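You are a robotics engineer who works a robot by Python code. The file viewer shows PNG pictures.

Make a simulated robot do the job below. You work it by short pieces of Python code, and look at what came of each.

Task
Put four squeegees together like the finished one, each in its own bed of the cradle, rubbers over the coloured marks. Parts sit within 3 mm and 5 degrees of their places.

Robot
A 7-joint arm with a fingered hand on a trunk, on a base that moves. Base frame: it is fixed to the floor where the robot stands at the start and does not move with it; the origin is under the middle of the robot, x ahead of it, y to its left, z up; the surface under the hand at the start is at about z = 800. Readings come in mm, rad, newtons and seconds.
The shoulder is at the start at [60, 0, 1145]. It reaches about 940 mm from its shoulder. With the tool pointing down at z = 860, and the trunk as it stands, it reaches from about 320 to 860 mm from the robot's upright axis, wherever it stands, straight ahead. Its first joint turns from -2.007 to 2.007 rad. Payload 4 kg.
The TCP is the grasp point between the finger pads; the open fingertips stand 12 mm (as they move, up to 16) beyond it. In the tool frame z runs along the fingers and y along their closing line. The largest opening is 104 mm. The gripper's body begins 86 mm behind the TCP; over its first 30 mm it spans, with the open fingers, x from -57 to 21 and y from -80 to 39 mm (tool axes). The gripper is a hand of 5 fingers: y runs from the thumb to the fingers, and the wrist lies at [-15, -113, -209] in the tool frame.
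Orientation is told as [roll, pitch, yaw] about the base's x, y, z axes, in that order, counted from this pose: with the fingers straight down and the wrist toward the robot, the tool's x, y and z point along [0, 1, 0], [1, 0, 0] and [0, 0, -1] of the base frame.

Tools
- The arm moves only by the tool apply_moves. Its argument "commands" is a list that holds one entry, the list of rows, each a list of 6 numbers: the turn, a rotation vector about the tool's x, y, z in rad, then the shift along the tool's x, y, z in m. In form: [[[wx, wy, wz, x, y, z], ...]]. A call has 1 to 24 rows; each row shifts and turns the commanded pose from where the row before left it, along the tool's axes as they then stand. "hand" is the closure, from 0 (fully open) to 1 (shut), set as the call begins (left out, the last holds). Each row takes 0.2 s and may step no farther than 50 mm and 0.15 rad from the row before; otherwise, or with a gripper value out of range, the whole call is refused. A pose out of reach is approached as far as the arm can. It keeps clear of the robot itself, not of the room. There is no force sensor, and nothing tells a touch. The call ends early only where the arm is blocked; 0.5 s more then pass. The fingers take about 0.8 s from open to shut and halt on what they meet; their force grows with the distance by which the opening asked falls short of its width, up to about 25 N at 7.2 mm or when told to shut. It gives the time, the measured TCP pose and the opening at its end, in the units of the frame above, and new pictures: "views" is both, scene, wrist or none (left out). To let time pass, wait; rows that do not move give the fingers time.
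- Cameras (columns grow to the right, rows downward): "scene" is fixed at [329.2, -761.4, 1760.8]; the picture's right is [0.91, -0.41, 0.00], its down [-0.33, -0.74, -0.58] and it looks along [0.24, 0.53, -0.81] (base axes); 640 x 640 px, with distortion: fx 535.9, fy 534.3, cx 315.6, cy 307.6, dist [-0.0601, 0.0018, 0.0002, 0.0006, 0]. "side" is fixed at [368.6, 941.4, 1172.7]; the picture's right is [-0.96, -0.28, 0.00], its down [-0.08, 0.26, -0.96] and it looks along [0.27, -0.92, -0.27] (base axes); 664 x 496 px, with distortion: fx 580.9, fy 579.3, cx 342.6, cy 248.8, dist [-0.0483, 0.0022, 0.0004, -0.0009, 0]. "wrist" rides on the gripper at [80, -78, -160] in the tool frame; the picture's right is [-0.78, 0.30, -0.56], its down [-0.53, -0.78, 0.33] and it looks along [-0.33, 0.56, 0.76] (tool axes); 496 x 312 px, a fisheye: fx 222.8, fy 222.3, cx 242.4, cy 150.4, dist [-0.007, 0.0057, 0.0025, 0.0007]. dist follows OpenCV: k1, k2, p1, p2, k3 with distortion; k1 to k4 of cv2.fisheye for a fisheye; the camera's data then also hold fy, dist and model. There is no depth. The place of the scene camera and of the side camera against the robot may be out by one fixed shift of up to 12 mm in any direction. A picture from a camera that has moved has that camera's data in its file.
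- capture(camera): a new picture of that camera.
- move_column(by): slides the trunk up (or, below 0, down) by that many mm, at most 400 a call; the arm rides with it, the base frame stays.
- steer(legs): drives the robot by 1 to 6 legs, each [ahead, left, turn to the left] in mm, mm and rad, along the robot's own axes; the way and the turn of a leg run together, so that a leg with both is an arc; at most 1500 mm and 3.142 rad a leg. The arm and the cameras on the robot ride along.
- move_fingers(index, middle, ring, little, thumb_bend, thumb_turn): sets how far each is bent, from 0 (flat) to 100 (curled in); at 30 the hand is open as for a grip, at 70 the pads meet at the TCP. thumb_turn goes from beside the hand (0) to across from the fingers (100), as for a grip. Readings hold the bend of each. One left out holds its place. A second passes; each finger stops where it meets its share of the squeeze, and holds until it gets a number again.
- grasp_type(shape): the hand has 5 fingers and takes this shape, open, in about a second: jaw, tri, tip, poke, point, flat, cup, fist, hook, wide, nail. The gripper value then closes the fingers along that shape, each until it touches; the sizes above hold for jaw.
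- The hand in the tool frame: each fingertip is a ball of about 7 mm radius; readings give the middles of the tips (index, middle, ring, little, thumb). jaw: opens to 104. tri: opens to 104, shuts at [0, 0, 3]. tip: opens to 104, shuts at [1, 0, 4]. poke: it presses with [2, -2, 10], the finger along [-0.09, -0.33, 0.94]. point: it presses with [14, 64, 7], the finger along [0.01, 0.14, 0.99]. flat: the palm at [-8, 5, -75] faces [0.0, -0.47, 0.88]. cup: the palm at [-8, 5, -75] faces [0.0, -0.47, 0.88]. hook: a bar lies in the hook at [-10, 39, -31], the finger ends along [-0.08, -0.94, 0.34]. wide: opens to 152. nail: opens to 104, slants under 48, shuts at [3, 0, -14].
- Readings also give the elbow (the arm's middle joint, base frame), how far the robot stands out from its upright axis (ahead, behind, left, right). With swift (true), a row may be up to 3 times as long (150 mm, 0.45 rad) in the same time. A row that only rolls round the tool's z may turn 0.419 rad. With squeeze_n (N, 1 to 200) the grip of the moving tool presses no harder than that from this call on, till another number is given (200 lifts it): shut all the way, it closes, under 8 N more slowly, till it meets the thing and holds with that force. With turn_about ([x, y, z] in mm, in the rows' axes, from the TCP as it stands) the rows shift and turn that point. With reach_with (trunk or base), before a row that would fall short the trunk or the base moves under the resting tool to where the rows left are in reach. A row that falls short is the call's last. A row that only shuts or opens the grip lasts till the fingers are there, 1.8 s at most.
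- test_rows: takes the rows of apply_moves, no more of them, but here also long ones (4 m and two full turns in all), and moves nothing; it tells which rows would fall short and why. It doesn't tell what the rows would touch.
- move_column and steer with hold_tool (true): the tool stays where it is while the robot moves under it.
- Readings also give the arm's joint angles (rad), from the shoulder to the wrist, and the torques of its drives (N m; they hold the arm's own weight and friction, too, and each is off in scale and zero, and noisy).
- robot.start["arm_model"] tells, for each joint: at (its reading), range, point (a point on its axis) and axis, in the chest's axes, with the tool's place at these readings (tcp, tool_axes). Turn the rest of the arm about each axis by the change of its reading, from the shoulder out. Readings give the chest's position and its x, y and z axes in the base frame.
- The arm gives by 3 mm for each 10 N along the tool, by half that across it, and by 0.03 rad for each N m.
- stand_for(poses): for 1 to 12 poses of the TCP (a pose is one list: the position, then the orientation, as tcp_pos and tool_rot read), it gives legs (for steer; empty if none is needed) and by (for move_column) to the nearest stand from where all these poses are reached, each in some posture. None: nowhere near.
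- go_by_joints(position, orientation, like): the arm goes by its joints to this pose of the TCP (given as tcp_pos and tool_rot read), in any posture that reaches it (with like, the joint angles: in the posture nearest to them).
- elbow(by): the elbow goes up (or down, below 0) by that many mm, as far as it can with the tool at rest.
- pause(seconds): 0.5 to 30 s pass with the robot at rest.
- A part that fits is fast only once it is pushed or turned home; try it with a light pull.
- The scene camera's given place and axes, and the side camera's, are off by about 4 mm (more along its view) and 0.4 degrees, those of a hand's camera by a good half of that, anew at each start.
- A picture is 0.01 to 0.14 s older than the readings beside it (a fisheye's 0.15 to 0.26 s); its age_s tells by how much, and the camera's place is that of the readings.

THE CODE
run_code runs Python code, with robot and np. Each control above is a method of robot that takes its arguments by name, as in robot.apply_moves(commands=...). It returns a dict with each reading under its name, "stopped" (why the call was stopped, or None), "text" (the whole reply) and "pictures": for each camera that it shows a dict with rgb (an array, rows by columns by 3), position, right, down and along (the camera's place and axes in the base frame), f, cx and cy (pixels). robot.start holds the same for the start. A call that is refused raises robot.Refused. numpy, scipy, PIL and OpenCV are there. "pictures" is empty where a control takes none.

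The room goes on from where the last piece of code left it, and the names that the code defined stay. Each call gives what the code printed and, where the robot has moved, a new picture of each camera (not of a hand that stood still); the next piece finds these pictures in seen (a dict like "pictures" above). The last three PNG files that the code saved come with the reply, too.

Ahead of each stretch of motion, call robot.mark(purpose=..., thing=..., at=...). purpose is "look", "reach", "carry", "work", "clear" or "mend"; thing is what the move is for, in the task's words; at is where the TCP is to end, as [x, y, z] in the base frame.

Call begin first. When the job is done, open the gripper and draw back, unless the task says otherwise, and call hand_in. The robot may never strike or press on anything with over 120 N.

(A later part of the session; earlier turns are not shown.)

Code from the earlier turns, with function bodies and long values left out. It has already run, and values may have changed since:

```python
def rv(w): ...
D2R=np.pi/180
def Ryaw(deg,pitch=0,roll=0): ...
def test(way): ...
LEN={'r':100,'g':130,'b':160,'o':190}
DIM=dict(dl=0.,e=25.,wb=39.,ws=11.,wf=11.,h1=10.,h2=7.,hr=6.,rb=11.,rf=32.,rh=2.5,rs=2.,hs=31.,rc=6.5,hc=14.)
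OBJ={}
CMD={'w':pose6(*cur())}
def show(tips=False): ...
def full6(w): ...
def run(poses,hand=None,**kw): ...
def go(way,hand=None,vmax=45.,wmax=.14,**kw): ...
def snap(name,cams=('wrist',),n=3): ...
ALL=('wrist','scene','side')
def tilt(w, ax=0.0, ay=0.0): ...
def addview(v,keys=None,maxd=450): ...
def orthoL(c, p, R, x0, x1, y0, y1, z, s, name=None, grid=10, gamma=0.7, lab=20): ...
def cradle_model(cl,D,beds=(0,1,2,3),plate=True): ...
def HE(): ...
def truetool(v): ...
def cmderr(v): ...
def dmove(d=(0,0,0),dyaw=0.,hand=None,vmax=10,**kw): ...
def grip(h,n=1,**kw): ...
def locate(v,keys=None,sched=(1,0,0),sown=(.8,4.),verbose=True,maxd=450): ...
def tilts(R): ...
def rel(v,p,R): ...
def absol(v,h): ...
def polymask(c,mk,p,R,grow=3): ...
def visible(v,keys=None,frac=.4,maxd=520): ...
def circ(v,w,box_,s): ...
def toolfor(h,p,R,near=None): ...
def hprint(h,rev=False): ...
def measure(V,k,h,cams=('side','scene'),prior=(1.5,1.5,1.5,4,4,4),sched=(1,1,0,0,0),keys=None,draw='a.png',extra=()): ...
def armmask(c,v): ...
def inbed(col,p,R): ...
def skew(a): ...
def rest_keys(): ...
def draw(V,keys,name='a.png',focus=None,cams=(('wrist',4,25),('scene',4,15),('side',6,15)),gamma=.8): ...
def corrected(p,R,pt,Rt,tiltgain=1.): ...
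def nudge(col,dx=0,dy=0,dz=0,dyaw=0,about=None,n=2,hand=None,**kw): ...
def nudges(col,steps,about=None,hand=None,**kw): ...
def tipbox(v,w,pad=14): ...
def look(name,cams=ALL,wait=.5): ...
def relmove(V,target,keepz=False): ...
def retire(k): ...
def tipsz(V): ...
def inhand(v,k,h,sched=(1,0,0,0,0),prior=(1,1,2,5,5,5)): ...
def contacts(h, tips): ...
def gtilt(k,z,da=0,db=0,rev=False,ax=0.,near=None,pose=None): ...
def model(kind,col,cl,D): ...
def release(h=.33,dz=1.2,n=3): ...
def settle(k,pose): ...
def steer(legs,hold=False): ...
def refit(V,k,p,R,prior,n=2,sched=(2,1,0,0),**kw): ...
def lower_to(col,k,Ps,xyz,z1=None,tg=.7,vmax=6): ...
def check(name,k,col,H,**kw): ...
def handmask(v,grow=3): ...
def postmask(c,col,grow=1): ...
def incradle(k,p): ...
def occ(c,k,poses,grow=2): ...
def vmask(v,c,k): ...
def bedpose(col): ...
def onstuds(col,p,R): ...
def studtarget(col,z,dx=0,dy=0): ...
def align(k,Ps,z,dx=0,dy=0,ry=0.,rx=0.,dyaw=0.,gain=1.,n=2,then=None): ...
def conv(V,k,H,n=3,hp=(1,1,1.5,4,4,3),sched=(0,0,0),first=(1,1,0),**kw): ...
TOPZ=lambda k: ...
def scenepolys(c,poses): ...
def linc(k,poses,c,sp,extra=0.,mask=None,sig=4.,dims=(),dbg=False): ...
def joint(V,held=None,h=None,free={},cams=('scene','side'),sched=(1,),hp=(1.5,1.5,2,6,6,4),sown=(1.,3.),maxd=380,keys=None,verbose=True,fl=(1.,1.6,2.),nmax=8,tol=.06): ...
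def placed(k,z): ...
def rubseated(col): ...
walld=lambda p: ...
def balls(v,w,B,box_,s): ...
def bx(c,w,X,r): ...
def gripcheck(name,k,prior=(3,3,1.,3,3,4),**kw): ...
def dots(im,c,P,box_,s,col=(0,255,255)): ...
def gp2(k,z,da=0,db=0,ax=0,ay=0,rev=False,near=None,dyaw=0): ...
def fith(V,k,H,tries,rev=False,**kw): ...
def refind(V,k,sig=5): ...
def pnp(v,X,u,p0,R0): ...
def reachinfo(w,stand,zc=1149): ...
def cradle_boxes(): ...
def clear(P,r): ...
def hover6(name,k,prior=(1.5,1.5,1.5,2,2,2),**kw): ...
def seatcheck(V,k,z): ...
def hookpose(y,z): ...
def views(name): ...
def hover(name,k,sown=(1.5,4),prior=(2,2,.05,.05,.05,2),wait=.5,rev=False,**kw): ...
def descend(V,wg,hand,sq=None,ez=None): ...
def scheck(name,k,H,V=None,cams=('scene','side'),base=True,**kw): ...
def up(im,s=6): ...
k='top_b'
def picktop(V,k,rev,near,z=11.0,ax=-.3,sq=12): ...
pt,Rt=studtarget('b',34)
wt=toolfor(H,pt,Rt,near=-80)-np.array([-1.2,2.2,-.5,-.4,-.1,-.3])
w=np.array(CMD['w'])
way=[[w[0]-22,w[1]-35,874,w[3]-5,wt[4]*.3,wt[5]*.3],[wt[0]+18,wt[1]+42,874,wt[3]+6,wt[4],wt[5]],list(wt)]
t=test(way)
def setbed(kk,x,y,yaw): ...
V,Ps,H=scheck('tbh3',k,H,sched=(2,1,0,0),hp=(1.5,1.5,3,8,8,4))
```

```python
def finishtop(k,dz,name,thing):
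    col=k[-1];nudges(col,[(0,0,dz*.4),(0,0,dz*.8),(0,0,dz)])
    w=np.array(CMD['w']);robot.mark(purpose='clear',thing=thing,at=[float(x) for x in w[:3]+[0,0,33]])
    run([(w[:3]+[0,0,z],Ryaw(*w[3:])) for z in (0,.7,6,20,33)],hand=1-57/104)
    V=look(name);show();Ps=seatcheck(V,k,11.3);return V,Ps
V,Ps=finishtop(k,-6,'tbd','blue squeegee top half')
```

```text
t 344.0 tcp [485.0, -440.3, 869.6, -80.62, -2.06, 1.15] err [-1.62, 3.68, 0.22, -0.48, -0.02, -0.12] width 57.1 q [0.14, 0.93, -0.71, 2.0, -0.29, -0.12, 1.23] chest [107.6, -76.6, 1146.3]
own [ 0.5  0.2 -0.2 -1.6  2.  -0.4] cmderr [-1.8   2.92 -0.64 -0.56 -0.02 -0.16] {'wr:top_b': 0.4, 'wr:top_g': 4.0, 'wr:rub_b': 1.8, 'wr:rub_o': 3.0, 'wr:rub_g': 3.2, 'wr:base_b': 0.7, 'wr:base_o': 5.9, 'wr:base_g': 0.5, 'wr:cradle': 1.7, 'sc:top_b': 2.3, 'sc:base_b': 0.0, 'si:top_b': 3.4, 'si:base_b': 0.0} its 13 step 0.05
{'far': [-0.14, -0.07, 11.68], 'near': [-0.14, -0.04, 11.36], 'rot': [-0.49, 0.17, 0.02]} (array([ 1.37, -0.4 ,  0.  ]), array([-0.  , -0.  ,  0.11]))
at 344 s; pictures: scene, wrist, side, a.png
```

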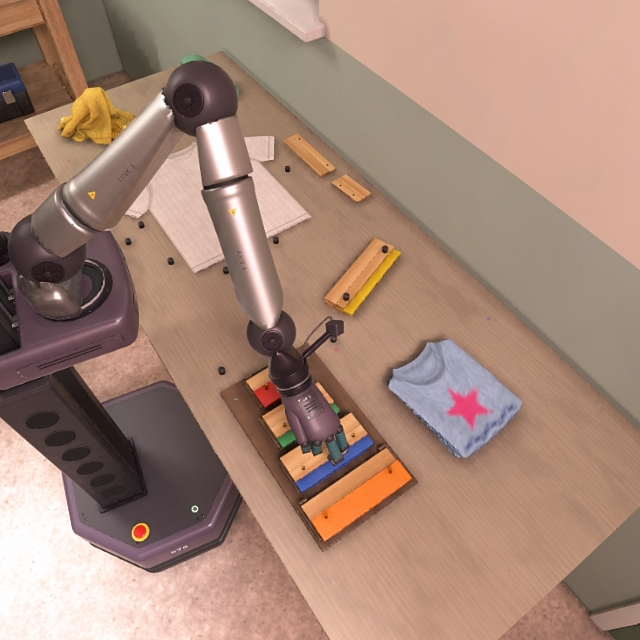

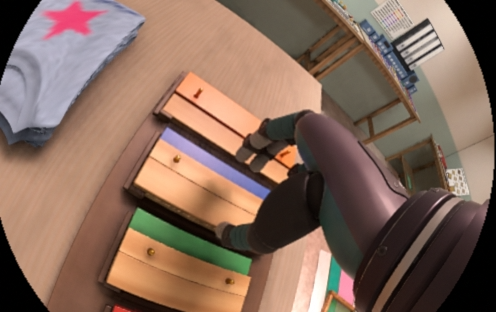

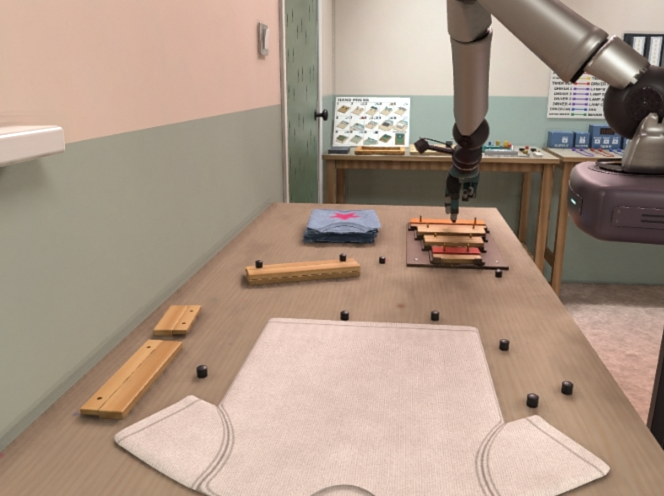

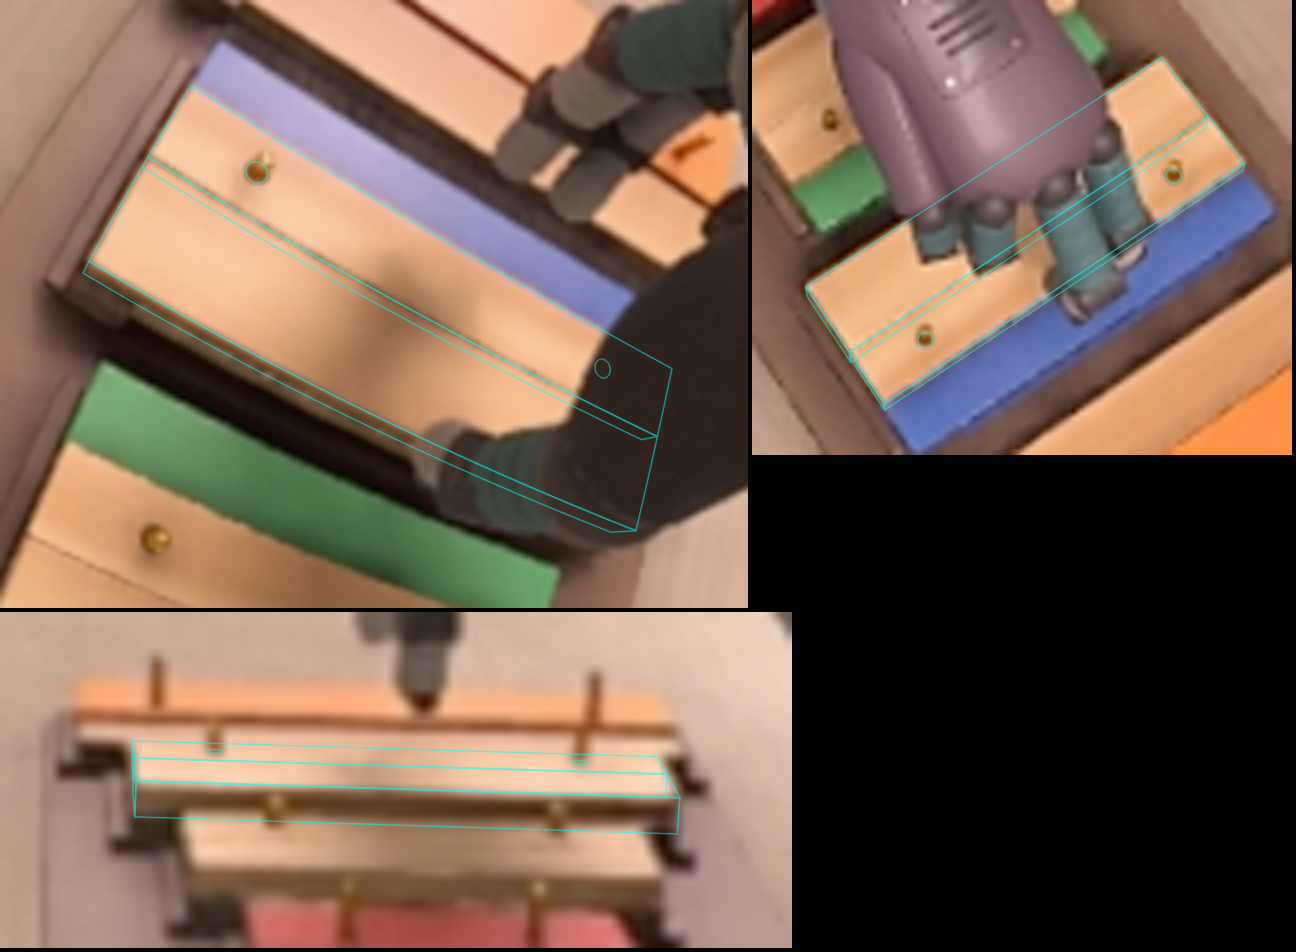

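```python
import inspect
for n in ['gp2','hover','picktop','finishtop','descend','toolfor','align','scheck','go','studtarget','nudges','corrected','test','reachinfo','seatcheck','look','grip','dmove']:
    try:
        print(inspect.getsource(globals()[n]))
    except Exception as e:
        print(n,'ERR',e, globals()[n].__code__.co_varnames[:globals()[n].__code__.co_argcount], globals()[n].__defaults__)
print(CMD['w'])
for k in OBJ: print(k, OBJ[k] if not isinstance(OBJ[k],dict) else {a:(np.round(b,1) if isinstance(b,np.ndarray) else b) for a,b in OBJ[k].items()})
```

```text
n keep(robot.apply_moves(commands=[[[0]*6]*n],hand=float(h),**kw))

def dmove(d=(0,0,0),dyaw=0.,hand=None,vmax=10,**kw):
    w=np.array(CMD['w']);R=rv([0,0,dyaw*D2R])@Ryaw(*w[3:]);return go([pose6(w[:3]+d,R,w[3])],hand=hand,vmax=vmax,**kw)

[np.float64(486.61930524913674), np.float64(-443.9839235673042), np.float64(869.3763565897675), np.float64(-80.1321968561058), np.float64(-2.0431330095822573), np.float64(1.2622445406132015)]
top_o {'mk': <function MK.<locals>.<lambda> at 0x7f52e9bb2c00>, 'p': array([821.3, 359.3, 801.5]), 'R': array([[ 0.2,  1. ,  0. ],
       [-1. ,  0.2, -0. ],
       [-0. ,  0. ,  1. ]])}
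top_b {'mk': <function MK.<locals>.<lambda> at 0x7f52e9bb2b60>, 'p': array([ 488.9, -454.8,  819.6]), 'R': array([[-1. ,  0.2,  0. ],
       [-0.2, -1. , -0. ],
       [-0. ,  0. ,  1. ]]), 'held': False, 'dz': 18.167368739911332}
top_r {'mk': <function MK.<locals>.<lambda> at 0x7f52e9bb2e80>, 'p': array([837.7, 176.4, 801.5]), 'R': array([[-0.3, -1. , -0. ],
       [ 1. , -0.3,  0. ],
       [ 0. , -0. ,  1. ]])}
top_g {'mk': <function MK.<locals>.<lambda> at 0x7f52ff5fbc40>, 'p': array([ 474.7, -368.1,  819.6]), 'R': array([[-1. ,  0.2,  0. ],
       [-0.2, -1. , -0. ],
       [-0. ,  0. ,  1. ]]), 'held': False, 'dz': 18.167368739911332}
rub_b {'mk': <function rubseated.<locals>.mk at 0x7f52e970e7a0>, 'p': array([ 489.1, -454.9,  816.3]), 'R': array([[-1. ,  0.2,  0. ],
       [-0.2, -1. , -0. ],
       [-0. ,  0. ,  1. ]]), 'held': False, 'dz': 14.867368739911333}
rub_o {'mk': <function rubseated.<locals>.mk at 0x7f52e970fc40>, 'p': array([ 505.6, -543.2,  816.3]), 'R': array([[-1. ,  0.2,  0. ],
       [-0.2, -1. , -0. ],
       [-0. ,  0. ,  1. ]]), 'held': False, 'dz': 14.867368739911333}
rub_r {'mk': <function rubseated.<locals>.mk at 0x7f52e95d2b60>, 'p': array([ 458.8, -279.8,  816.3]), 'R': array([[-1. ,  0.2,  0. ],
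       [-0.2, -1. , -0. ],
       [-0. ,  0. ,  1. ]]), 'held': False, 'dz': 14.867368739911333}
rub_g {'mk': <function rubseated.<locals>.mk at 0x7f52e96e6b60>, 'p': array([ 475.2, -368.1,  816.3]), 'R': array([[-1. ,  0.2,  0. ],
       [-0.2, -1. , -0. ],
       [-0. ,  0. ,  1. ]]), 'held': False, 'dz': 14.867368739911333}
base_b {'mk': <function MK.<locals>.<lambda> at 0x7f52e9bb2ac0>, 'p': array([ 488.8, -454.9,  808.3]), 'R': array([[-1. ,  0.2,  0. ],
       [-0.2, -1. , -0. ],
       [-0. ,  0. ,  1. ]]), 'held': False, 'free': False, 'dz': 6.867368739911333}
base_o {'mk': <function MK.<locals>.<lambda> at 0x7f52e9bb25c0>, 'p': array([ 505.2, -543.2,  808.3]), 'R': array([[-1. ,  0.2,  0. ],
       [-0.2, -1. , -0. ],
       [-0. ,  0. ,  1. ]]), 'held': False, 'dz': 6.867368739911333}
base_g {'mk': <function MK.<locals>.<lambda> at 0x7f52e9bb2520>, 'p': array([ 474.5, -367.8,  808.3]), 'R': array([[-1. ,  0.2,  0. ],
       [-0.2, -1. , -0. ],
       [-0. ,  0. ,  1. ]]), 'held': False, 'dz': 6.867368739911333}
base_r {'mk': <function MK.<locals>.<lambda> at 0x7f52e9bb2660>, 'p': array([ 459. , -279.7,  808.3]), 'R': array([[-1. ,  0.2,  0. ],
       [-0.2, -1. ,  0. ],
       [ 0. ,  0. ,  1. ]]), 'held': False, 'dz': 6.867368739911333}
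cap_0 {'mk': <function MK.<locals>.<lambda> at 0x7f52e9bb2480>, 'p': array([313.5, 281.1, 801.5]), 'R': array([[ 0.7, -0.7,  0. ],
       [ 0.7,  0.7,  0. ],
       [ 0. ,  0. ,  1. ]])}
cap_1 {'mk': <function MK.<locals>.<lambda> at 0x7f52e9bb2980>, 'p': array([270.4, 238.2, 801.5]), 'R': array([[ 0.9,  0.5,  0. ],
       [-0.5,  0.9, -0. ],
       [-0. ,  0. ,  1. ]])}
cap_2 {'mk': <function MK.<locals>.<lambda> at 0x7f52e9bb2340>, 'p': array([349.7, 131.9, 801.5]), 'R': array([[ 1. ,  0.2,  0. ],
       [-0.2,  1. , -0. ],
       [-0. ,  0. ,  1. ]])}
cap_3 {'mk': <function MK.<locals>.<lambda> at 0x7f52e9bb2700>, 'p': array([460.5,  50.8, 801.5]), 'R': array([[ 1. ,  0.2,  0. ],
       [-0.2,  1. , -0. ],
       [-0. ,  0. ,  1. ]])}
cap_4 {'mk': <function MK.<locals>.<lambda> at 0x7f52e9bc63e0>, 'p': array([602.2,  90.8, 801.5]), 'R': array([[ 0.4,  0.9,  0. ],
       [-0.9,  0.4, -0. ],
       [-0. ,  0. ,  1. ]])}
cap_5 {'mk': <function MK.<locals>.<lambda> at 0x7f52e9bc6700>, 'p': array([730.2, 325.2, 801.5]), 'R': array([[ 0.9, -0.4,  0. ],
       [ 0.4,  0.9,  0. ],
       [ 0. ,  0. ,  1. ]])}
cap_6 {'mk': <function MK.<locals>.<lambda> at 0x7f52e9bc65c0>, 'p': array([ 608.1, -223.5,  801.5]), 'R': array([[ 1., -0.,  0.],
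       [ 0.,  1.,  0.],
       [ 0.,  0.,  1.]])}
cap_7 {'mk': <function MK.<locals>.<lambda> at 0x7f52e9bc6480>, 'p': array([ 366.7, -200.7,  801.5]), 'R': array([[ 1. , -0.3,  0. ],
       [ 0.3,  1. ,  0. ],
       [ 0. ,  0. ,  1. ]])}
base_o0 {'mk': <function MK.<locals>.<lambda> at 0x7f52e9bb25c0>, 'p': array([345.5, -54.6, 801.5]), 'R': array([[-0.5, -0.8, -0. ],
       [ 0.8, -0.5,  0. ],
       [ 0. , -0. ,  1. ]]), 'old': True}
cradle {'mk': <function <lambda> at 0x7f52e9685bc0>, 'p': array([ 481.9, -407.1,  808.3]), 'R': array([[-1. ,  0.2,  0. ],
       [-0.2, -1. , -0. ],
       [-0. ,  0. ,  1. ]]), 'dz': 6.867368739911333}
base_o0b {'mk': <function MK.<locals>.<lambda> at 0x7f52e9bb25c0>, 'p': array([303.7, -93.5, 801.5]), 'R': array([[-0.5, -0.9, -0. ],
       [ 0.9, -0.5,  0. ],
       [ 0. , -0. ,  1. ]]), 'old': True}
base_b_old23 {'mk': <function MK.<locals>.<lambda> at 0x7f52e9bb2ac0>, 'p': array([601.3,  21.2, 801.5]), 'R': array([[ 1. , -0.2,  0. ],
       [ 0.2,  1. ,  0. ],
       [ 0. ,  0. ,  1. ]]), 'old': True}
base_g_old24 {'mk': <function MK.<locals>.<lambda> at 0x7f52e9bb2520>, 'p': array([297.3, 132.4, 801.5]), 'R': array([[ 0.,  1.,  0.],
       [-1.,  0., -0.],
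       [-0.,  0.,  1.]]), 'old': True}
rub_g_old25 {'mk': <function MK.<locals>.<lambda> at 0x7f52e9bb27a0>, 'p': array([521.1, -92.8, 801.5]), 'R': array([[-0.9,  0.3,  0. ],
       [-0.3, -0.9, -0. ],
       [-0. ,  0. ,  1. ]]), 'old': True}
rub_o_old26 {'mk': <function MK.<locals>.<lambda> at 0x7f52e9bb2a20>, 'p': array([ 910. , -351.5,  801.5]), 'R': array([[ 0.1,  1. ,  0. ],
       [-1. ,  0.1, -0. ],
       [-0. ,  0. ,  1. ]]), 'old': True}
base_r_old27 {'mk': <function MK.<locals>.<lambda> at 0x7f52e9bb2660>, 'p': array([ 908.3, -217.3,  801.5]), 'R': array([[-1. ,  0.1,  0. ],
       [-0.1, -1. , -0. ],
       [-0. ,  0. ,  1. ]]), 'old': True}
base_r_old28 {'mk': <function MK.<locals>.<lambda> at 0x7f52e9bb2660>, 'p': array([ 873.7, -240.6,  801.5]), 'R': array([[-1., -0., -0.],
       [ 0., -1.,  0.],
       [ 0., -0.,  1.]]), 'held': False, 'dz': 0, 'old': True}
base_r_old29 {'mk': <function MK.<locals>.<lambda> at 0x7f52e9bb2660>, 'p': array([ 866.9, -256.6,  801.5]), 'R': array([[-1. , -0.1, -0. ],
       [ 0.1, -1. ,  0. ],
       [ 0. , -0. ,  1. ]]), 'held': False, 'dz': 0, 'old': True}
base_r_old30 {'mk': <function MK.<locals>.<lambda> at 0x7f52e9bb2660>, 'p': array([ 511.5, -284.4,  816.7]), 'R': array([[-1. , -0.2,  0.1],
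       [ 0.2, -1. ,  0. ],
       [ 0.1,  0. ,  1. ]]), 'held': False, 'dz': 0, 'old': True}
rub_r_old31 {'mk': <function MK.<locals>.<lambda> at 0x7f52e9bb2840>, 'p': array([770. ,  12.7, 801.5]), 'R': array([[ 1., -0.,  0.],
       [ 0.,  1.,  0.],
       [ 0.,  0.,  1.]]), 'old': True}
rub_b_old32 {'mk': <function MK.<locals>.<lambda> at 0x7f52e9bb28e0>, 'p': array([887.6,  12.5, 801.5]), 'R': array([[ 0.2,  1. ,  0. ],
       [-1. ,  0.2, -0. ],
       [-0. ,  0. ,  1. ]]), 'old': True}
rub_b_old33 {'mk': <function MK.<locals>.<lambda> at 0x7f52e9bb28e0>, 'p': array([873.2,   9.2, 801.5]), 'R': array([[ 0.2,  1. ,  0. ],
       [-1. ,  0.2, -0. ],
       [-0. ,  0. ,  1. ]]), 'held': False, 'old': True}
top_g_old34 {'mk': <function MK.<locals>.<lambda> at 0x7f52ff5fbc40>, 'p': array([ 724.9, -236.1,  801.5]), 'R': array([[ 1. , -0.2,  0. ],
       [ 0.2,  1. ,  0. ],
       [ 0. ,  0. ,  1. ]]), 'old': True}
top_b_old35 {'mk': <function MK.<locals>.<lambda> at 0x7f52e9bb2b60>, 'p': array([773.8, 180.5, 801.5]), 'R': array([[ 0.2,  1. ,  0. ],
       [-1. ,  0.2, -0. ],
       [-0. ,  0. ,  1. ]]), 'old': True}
at 344 s; pictures: none, as the robot has not moved
```

```python
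print(DIM,LEN)
for k,rev,near in (('top_o',False,0),('top_r',True,17)):
    w=gp2(k,11.6,ax=-.8,rev=rev,near=near);print(k,w.round(1),reachinfo(w,(105.5,-79.6,0)),walld(w[:3]))
    R=Ryaw(*w[3:])
    for nm,t in (('cap5',OBJ['cap_5']['p']),('top_r',OBJ['top_r']['p']),('cap4',OBJ['cap_4']['p'])):
        print(nm,(R.T@(t-w[:3])).round(1))
    for X in ([24,74,0],[-58,74,0],[24,74,-60],[-58,74,-60],[100,-60,-160]):
        print(X,(w[:3]+R@X).round(0),walld(w[:3]+R@X))
wo=gp2('top_o',11.6,ax=-.8,near=0)
print(robot.stand_for(poses=[[*map(float,wo[:3]),*map(float,np.array([wo[5],wo[4],wo[3]])*D2R)]]))
V=snap('pl0',ALL)
from PIL import Image
Image.fromarray(V['scene']['rgb']).resize((1280,1280),Image.LANCZOS).save('a.png')
Image.fromarray(V['side']['rgb']).resize((1328,992),Image.LANCZOS).save('b.png')
```

```text
{'dl': -0.6852672681222091, 'e': 25.026978418657745, 'wb': 40.67932401606048, 'ws': 11.477502177869443, 'wf': 10.889059358406557, 'h1': 11.012460869418266, 'h2': 7.059495315309868, 'hr': 7.681276322351716, 'rb': 10.016546208876505, 'rf': 30.612758705454418, 'rh': 2.7498554053350395, 'rs': 2.1121642235770692, 'hs': 30.814795524402168, 'rc': 6.717154112624431, 'hc': 12.607876184796279, 'pt': 6.867368739911333, 'px': 105.16682886177816, 'py': 180.35365536518532, 'yb': -172.1252935529111, 'pitch': 89.20567021560022, 'cx': 1.127642081221893, 'wt': 4.592229268635792, 'wh': 7.699579822293565, 'bh': 14.90160858098439, 'bt': 5.285182104166076, 'bw': 15.794945384044544, 'gap': 53.47612123690553, 'pl': 13.464360713488581, 'ph': 7.949831853075598, 'm0': 61.00666979321299, 'm1': 72.99019144558244, 'mx': 19.379452774309335, 'ht': 31.258869388086023} {'r': 100, 'g': 130, 'b': 160, 'o': 190}
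top_o [ 8.066e+02  3.566e+02  8.131e+02  1.020e+01 -8.000e-01  0.000e+00] (np.float64(0.46), [-0.46, 1.6, 0.87, 0.5, 1.61, -0.77, -2.14]) 82.42217493332234
cap5 [-17.5 -80.9  10.5]
top_r [-182.9   -1.4   11.6]
cap4 [-225.7 -248.2    8.1]
[24, 74, 0] [875. 393. 814.] 8.104772829040225
[-58, 74, 0] [890. 313. 814.] 9.238018877977128
[24, 74, -60] [874. 393. 874.] 8.942423644604578
[-58, 74, -60] [889. 312. 874.] 10.075669693541458
[100, -60, -160] [728. 444. 972.] 143.26232495706202
top_r [ 8.519e+02  1.806e+02  8.131e+02  1.650e+01 -8.000e-01  0.000e+00] (np.float64(0.85), [-0.07, 1.43, 0.69, 0.89, -1.35, 0.48, 0.8]) 71.33668240666816
cap5 [173.1 -75.9  10.5]
top_r [ -0.  -15.1  11.4]
cap4 [ -15.4 -265.1    7.9]
[24, 74, 0] [916. 225. 814.] -0.008774452839346684
[-58, 74, 0] [939. 146. 814.] -7.8849403863083305
[24, 74, -60] [915. 224. 874.] 0.8250830627932102
[-58, 74, -60] [939. 146. 874.] -7.051082870675887
[100, -60, -160] [764. 259. 972.] 142.8821473067336
{'stopped': None, 'text': 'legs: [[75.0, 75.0, 0.0]]\nby: -100.0', 'legs': [[75.0, 75.0, 0.0]], 'by': -100.0, 'pictures': {}}
Traceback (most recent call last):
  File "code162", line 13, in <module>
    Image.fromarray(V['scene']['rgb']).resize((1280,1280),Image.LANCZOS).save('a.png')
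                    ~~~~~~~~~~^^^^^^^
KeyError: 'rgb'
at 344 s; pictures: scene, wrist, side
```

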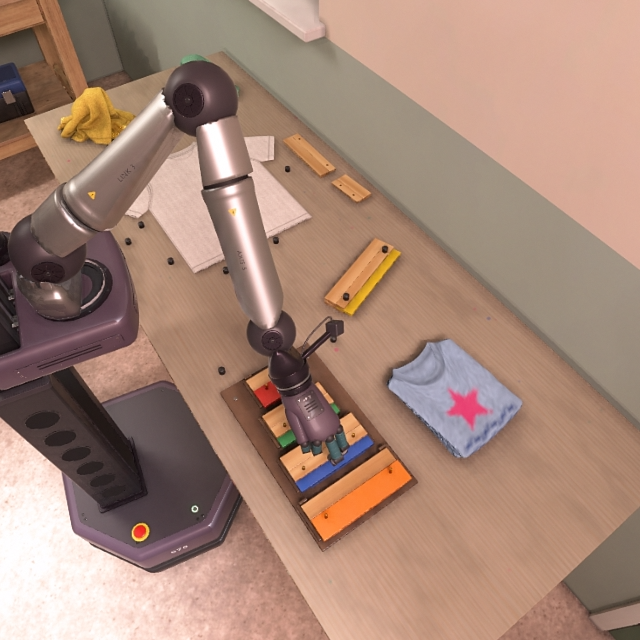

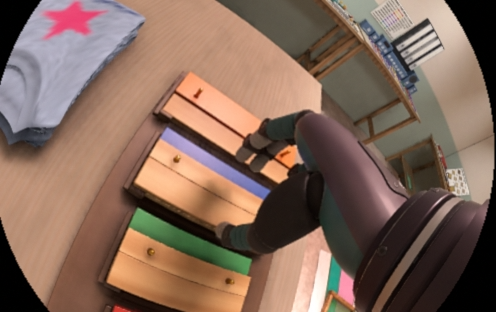

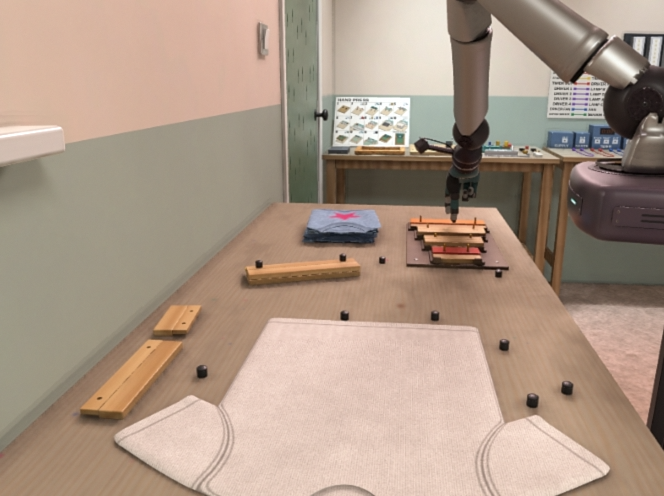

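```python
wo=gp2('top_o',11.6,ax=-.8,near=0);wh=wo+[-2,-1,24,0,0,0]
way=[[520,-380,890,-75,0,0],[740,250,890,0,0,0],list(wh+[-4,-6,22,0,0,0]),list(wh)]
print(test(way))
print(test([list(wh),list(wo)]))
print(test([list(wo)]))
print(V['wrist'].keys())
show(True)
```

```text
every row is in reach
fingertips at the last pose, as now bent (base frame): [[838.0, 371.0, 834.0], [840.0, 353.0, 833.0], [801.0, 329.0, 893.0], [800.0, 318.0, 899.0], [767.0, 349.0, 833.0]]
every row is in reach
fingertips at the last pose, as now bent (base frame): [[840.0, 372.0, 810.0], [842.0, 354.0, 810.0], [803.0, 331.0, 869.0], [803.0, 319.0, 875.0], [770.0, 350.0, 810.0]]
every row is in reach
fingertips at the last pose, as now bent (base frame): [[840.0, 372.0, 810.0], [842.0, 354.0, 810.0], [803.0, 331.0, 869.0], [803.0, 319.0, 875.0], [770.0, 350.0, 810.0]]
dict_keys(['raw', 'cam', 'name', 'objs', 'tcp', 'Rt', 'tips', 'cmd', 'own'])
t 344.0 tcp [485.0, -440.3, 869.6, -80.62, -2.06, 1.15] err [-1.62, 3.68, 0.22, -0.48, -0.02, -0.12] width 57.1 q [0.14, 0.93, -0.71, 2.0, -0.29, -0.12, 1.23] chest [107.6, -76.6, 1146.3]
  bend [48.0, 48.0, 95.0, 96.0, 48.0, 100.0] tips [[9.5, 35.4, 4.4], [-9.5, 35.2, 4.4], [-25.6, -6.7, -56.1], [-35.9, -9.1, -61.9], [0.4, -36.5, 3.4]] tau [-1.13, -14.22, -5.51, -4.7, -0.02, -0.54, -0.32]
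at 344 s; pictures: scene, wrist, side
```

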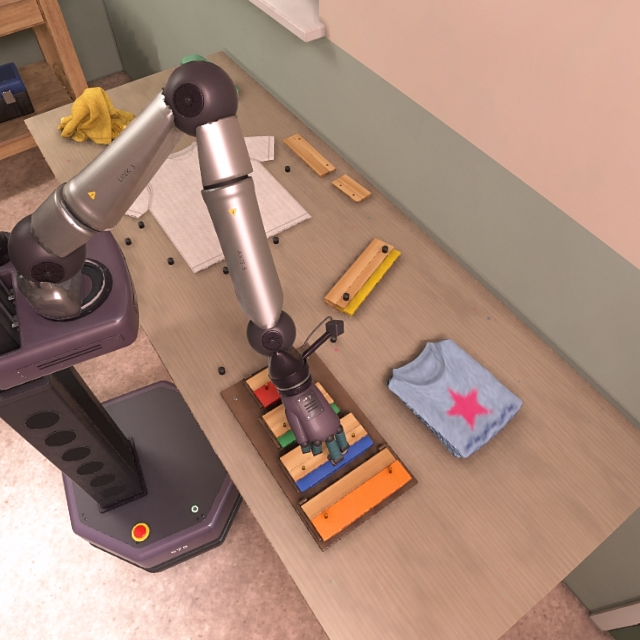

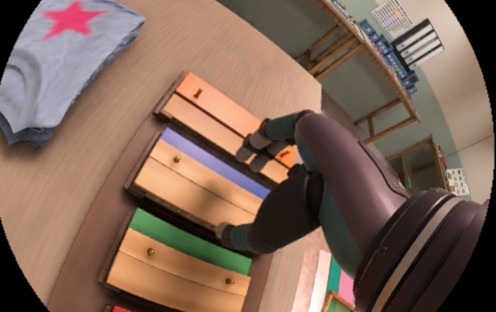

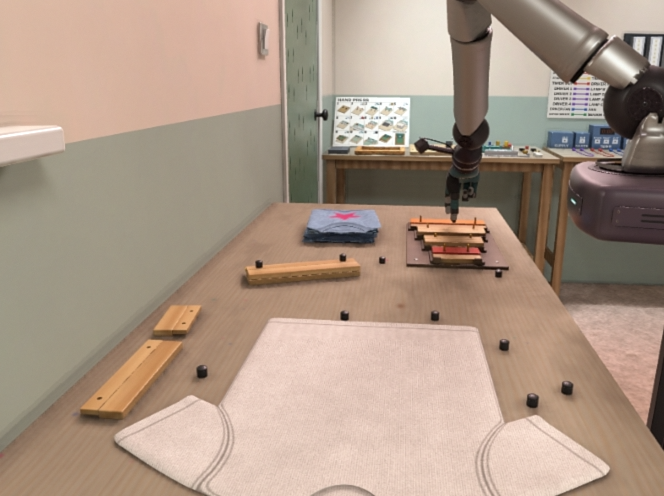

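```python
robot.mark(purpose='reach',thing='orange squeegee top half',at=[float(x) for x in wo[:3]])
go(way,hand=1-61/104)
V=hover('toh','top_o')
```

```text
t 350.2 tcp [810.0, 356.7, 836.2, 9.57, -0.63, -0.34] err [5.4, 1.07, -0.86, -0.59, 0.17, -0.34] width 60.5 q [-0.68, 1.43, -0.14, 0.6, -0.35, 0.57, 0.78] chest [108.9, -73.6, 1144.8]
  bend [46.0, 47.0, 95.0, 96.0, 47.0, 100.0] tips [[8.6, 37.9, 4.1], [-9.1, 36.7, 3.7], [-25.6, -6.7, -56.1], [-35.9, -9.1, -61.9], [0.1, -39.3, 3.5]] tau [-1.09, -24.25, -2.21, -9.84, -0.46, -0.81, -0.32]
own [ 0.5 -0.7 -1.  -6.1  1.1 -1.2] cmderr [ 4.76 -0.31 -1.74 -0.63  0.32 -0.63] {'wr:top_o': 2.7, 'wr:top_r': 2.9, 'wr:cap_5': 3.7, 'sc:top_o': 2.7, 'si:top_o': 3.3} its 13 step 0.05
moved [ 0.46 -0.37 -0.  ] 0.08 tips over table [30.  30.6 30. ] tips in part [[-6.8, 25.2, 30.0], [10.9, 23.8, 30.6], [0.8, -52.1, 30.0]]
at 350 s; pictures: scene, wrist, side, a.png
```

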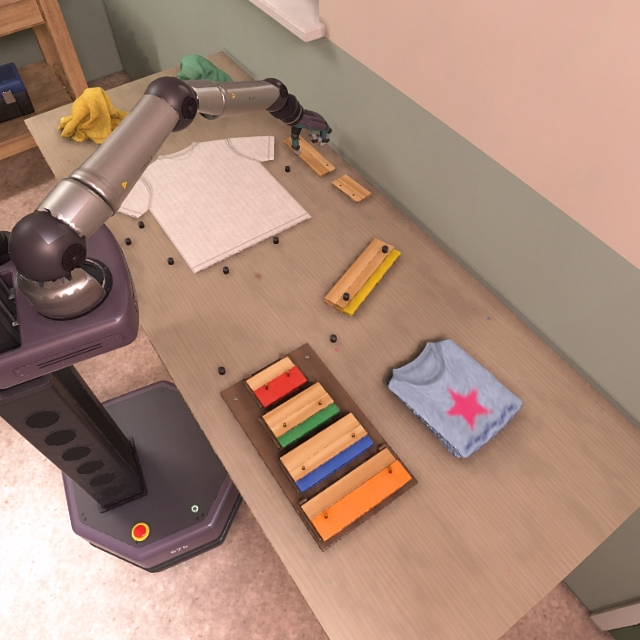

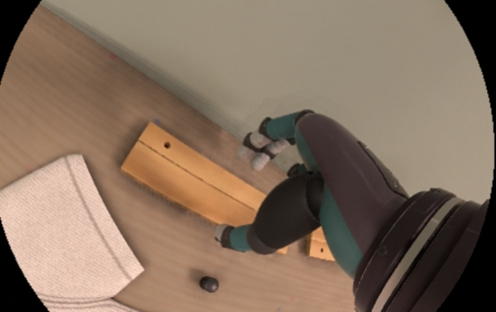

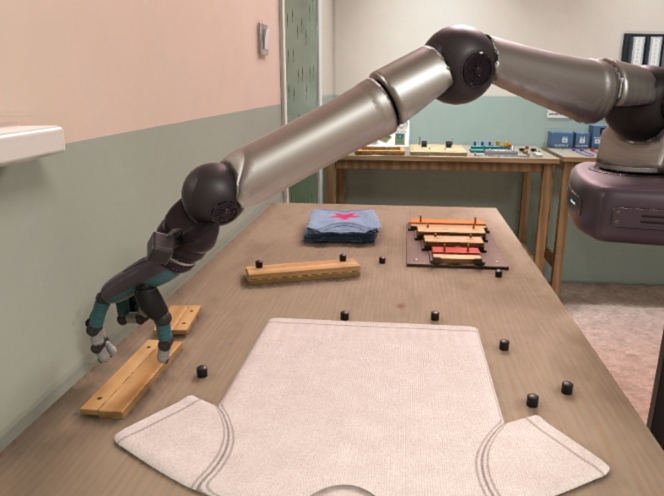

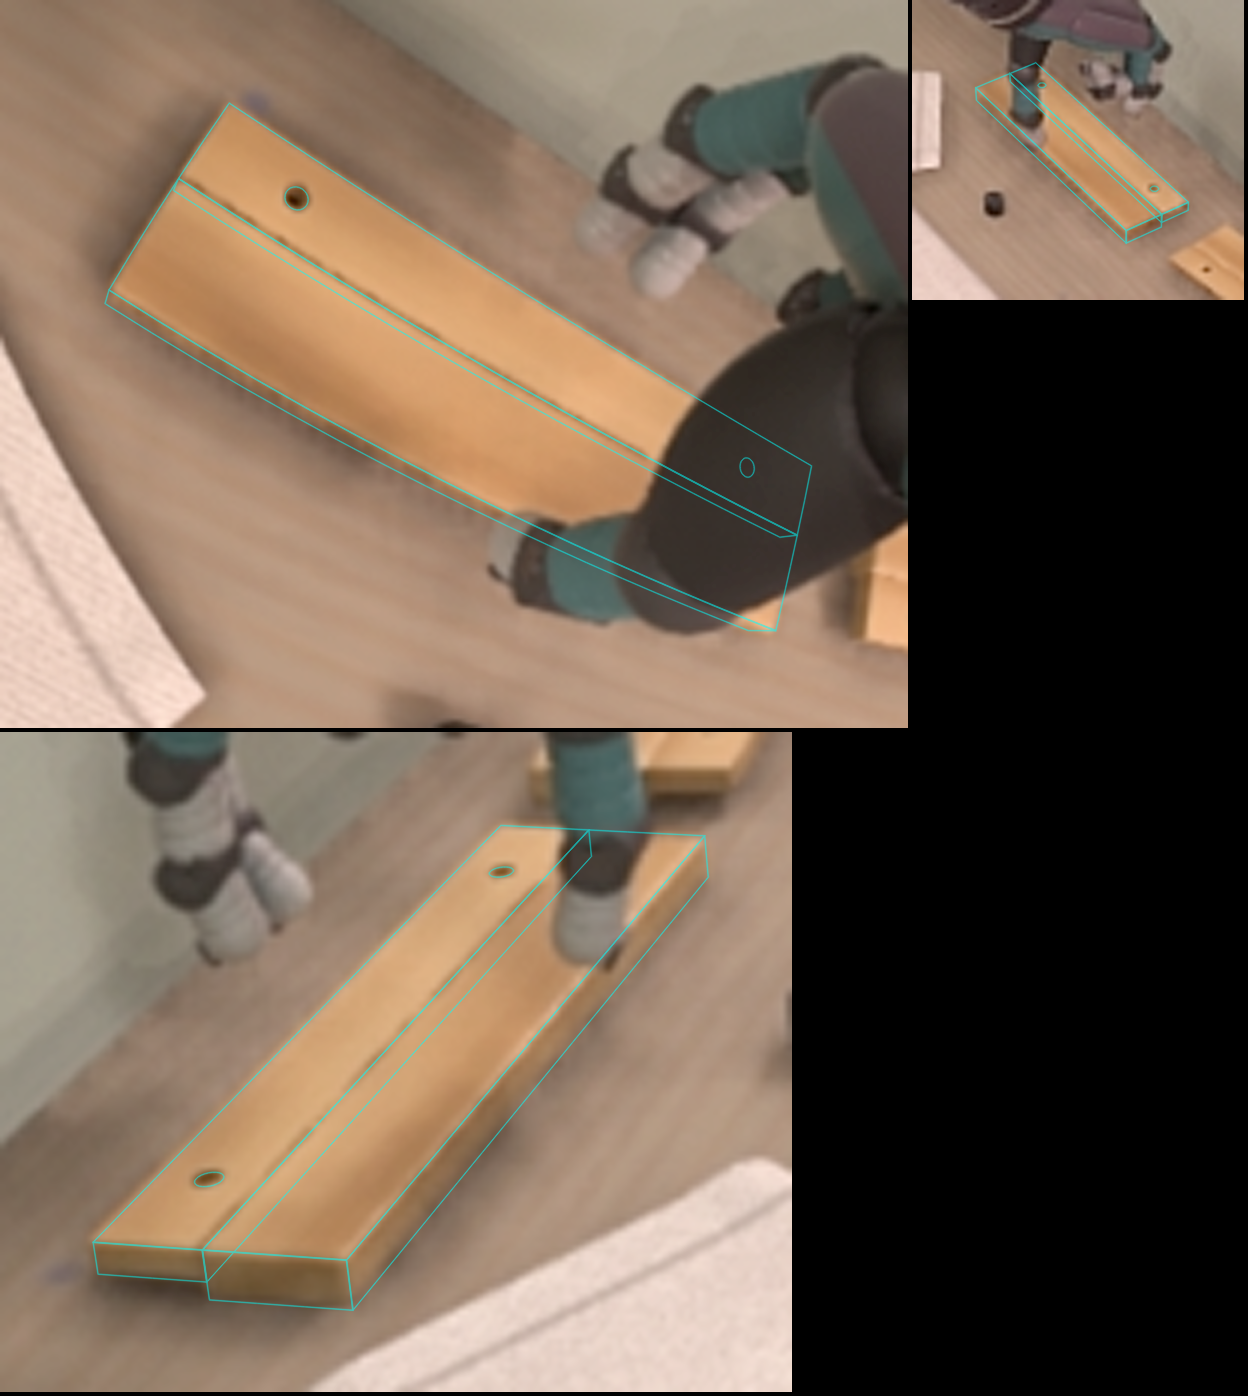

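```python
Ps=joint(V,free={'base_o':[1.5,1.5,.05,.05,.05,.7]},sched=(2,1,0),nmax=12,keys=['base_o','rub_o','cradle','top_b','top_g','rub_b','rub_g','base_b']);print(inbed('o',*Ps['base_o']),inbed('o',OBJ['base_o']['p'],OBJ['base_o']['R']))
Vh=V
V,Ps,H=picktop(V,'top_o',False,0)
```

```text
own [0. 0. 0. 0. 0. 0.] cmderr [ 4.29  0.43 -0.77 -0.56  0.2  -0.3 ] {'sc:base_o': 1.3, 'si:base_o': 0.9} its 4 step 0.04
(array([ 0.22,  0.08, -0.01]), array([0.  , 0.  , 0.16])) (array([0.46, 0.23, 0.  ]), array([0. , 0. , 0.2]))
t 352.6 tcp [807.6, 357.7, 812.1, 10.2, -0.46, 0.4] err [4.82, 1.89, -1.13, -0.6, 0.04, 0.1] width 47.0 q [-0.68, 1.47, -0.13, 0.58, -0.34, 0.54, 0.78] chest [108.9, -73.6, 1144.7]
  bend [53.0, 53.0, 97.0, 98.0, 51.0, 100.0] tips [[9.0, 29.6, 4.9], [-9.7, 29.3, 4.2], [-25.2, -7.0, -58.9], [-35.6, -8.0, -64.0], [-0.6, -33.2, 3.3]] tau [-1.12, -24.41, -2.24, -9.87, -0.47, -0.91, -0.27]
t 354.4 tcp [806.7, 356.7, 839.1, 10.2, -0.46, 0.4] err [3.92, 0.89, -0.13, -0.6, 0.04, 0.1] width 46.2 q [-0.68, 1.4, -0.13, 0.63, -0.34, 0.55, 0.76] chest [108.9, -73.6, 1144.7]
  bend [53.0, 53.0, 100.0, 100.0, 52.0, 100.0] tips [[9.0, 29.6, 4.9], [-9.7, 29.3, 4.2], [-24.7, -5.9, -64.8], [-37.4, -6.0, -70.0], [-0.6, -33.2, 3.3]] tau [-1.02, -24.39, -2.14, -10.03, -0.44, -0.87, -0.33]
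own [-1.1 -0.9  0.6  0.5 -0.7 -0.8] cmderr [ 3.47 -0.35 -0.29 -0.74 -0.17  0.13] {'wr:top_r': 1.8, 'wr:cap_5': 2.7, 'wr:top_o': 1.2, 'sc:top_o': 2.5, 'si:top_o': 2.1} its 7 step 0.05
(array([ 0.48, 13.71, 11.91]), array([2.2 , 0.83, 0.63])) [-1.25 -1.54] [[-8.8, 15.5, 7.5], [9.9, 15.4, 8.4], [1.5, -47.2, 6.8]]
at 354 s; pictures: scene, wrist, side, a.png
```

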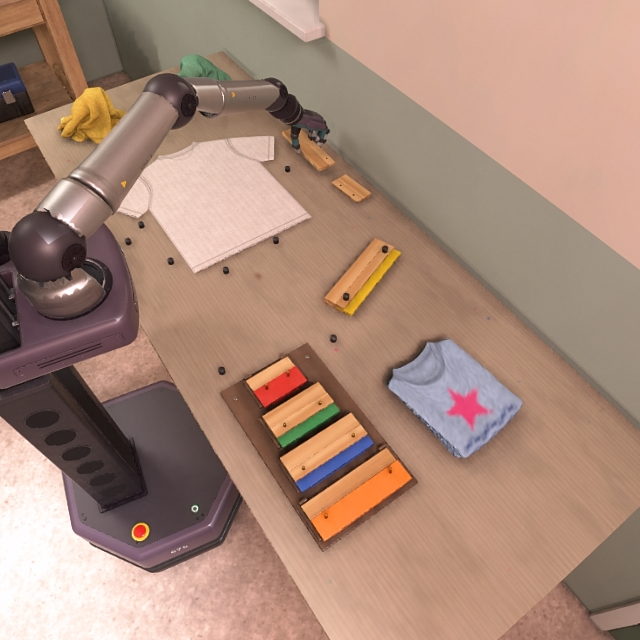

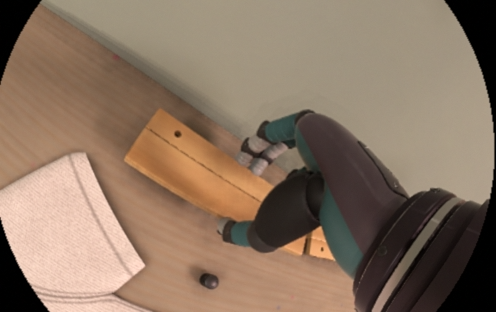

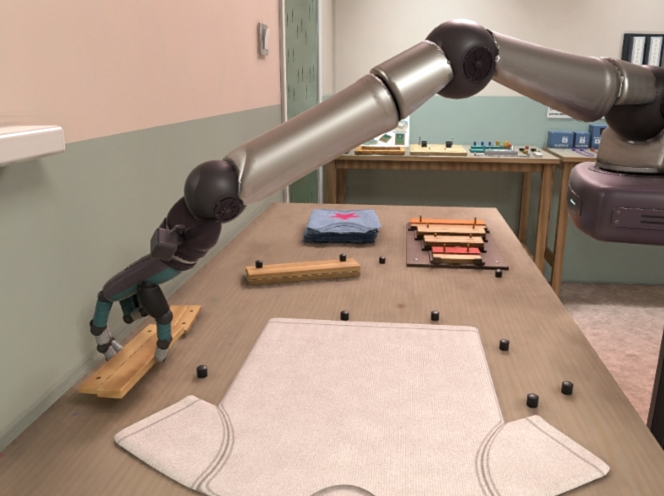

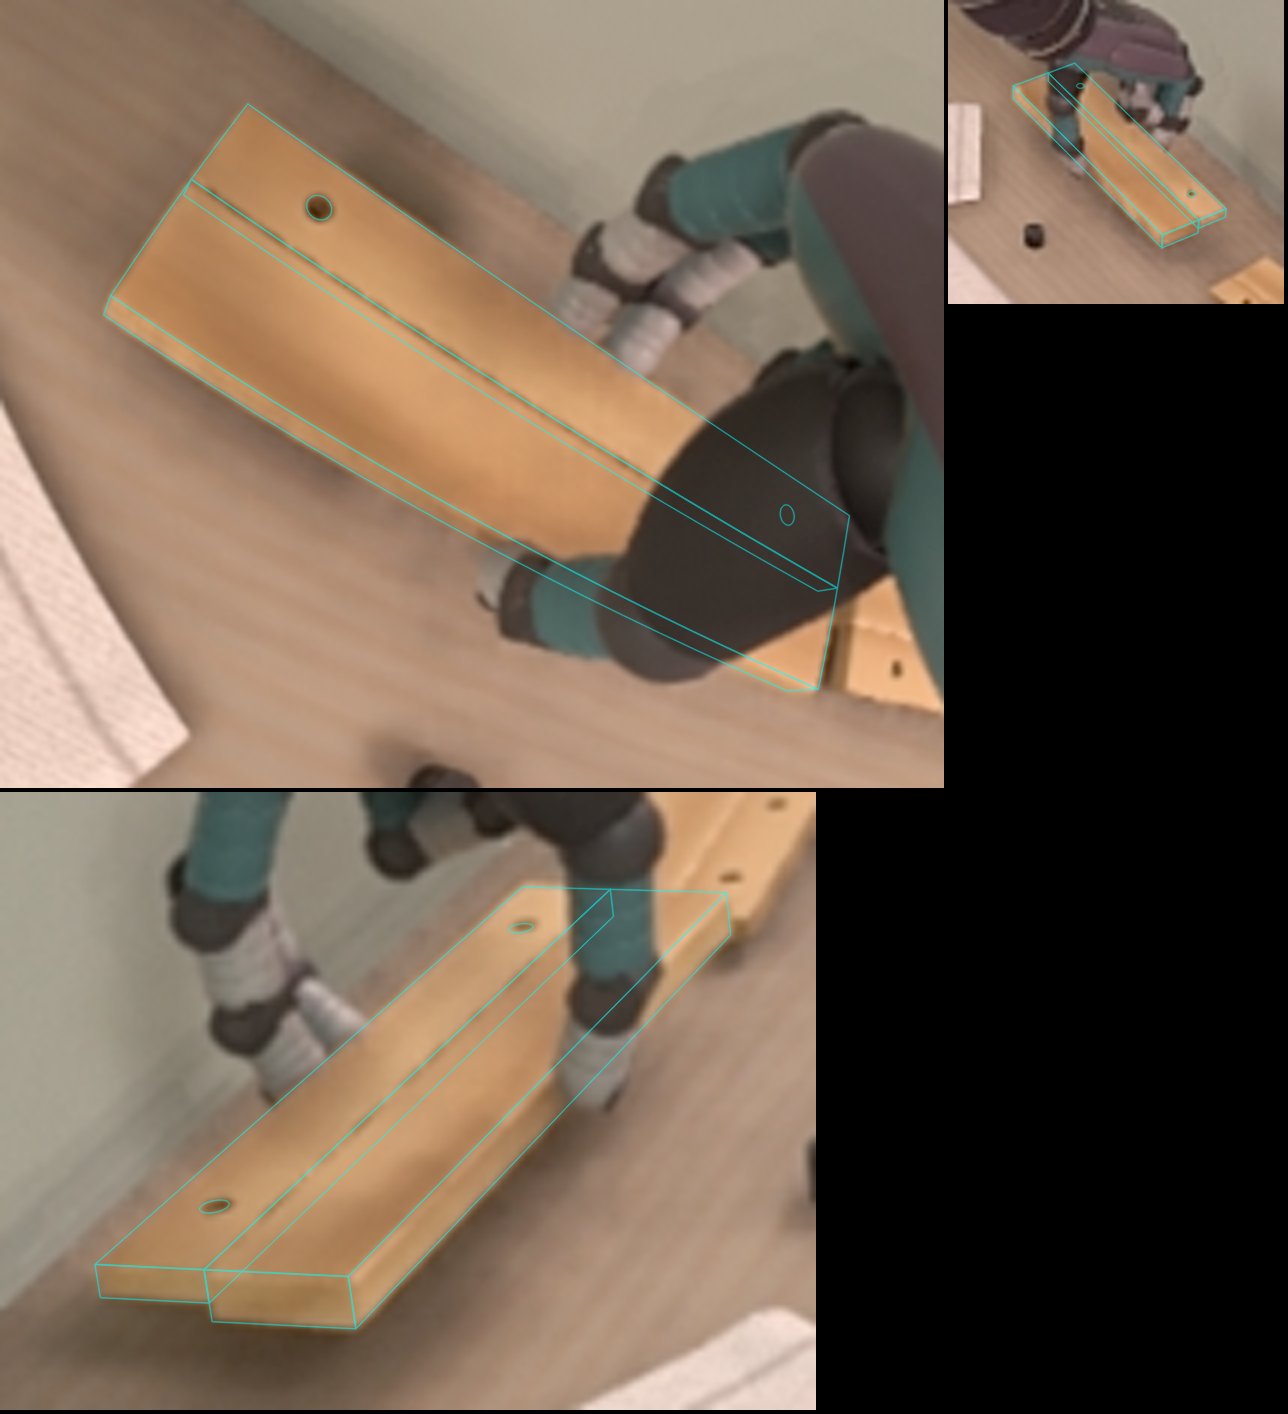

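```python
Po=joint(Vh,free={'base_o':[1.5,1.5,.05,.05,.05,.7]},sched=(1,0),nmax=12,verbose=False);settle('base_o',Po['base_o'])
k='top_o'
wt=toolfor(H,*studtarget('o',35),near=-80)-np.array([-1.8,2.9,-.7,-.5,0,-.3]);print(wt.round(1))
w0=np.array(CMD['w'])
way=[[w0[0]-25,w0[1]-40,874,w0[3]-2,w0[4],w0[5]],[wt[0]+8,wt[1]+50,876,wt[3]+3,wt[4],wt[5]],list(wt+[0,0,10,0,0,0]),list(wt)]
print(test(way))
go(way,vmax=40)
V,Ps,H=scheck('toa',k,H)
```

```text
[ 5.036e+02 -5.323e+02  8.554e+02 -7.880e+01 -2.200e+00 -5.000e-01]
every row is in reach
fingertips at the last pose, as now bent (base frame): [[521.0, -561.0, 854.0], [503.0, -563.0, 854.0], [481.0, -530.0, 922.0], [469.0, -532.0, 927.0], [500.0, -501.0, 852.0]]
t 362.2 tcp [501.5, -528.8, 855.7, -79.3, -2.41, -0.69] err [-2.06, 3.52, 0.29, -0.52, -0.21, -0.14] width 45.0 q [0.41, 1.0, -0.58, 1.72, -0.4, -0.03, 1.17] chest [108.1, -76.3, 1143.3]
own [ 0.3  0.4 -0.5 -4.9 -0.2  2.7] cmderr [-2.6   3.14  0.03 -0.41 -0.52 -0.19] {'wr:top_b': 2.5, 'wr:rub_b': 0.8, 'wr:base_o': 2.7, 'wr:cradle': 2.2, 'wr:top_o': 1.5, 'sc:top_o': 2.0, 'si:top_o': 4.8} its 7 step 0.05
(array([ 0.38, 13.66, 11.32]), array([ 0.35, -0.07,  0.66])) {'far': [0.8, -0.39, 35.5], 'near': [0.79, -0.3, 37.38], 'rot': [2.37, -0.77, 0.05]}
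at 362 s; pictures: scene, wrist, side, a.png
```

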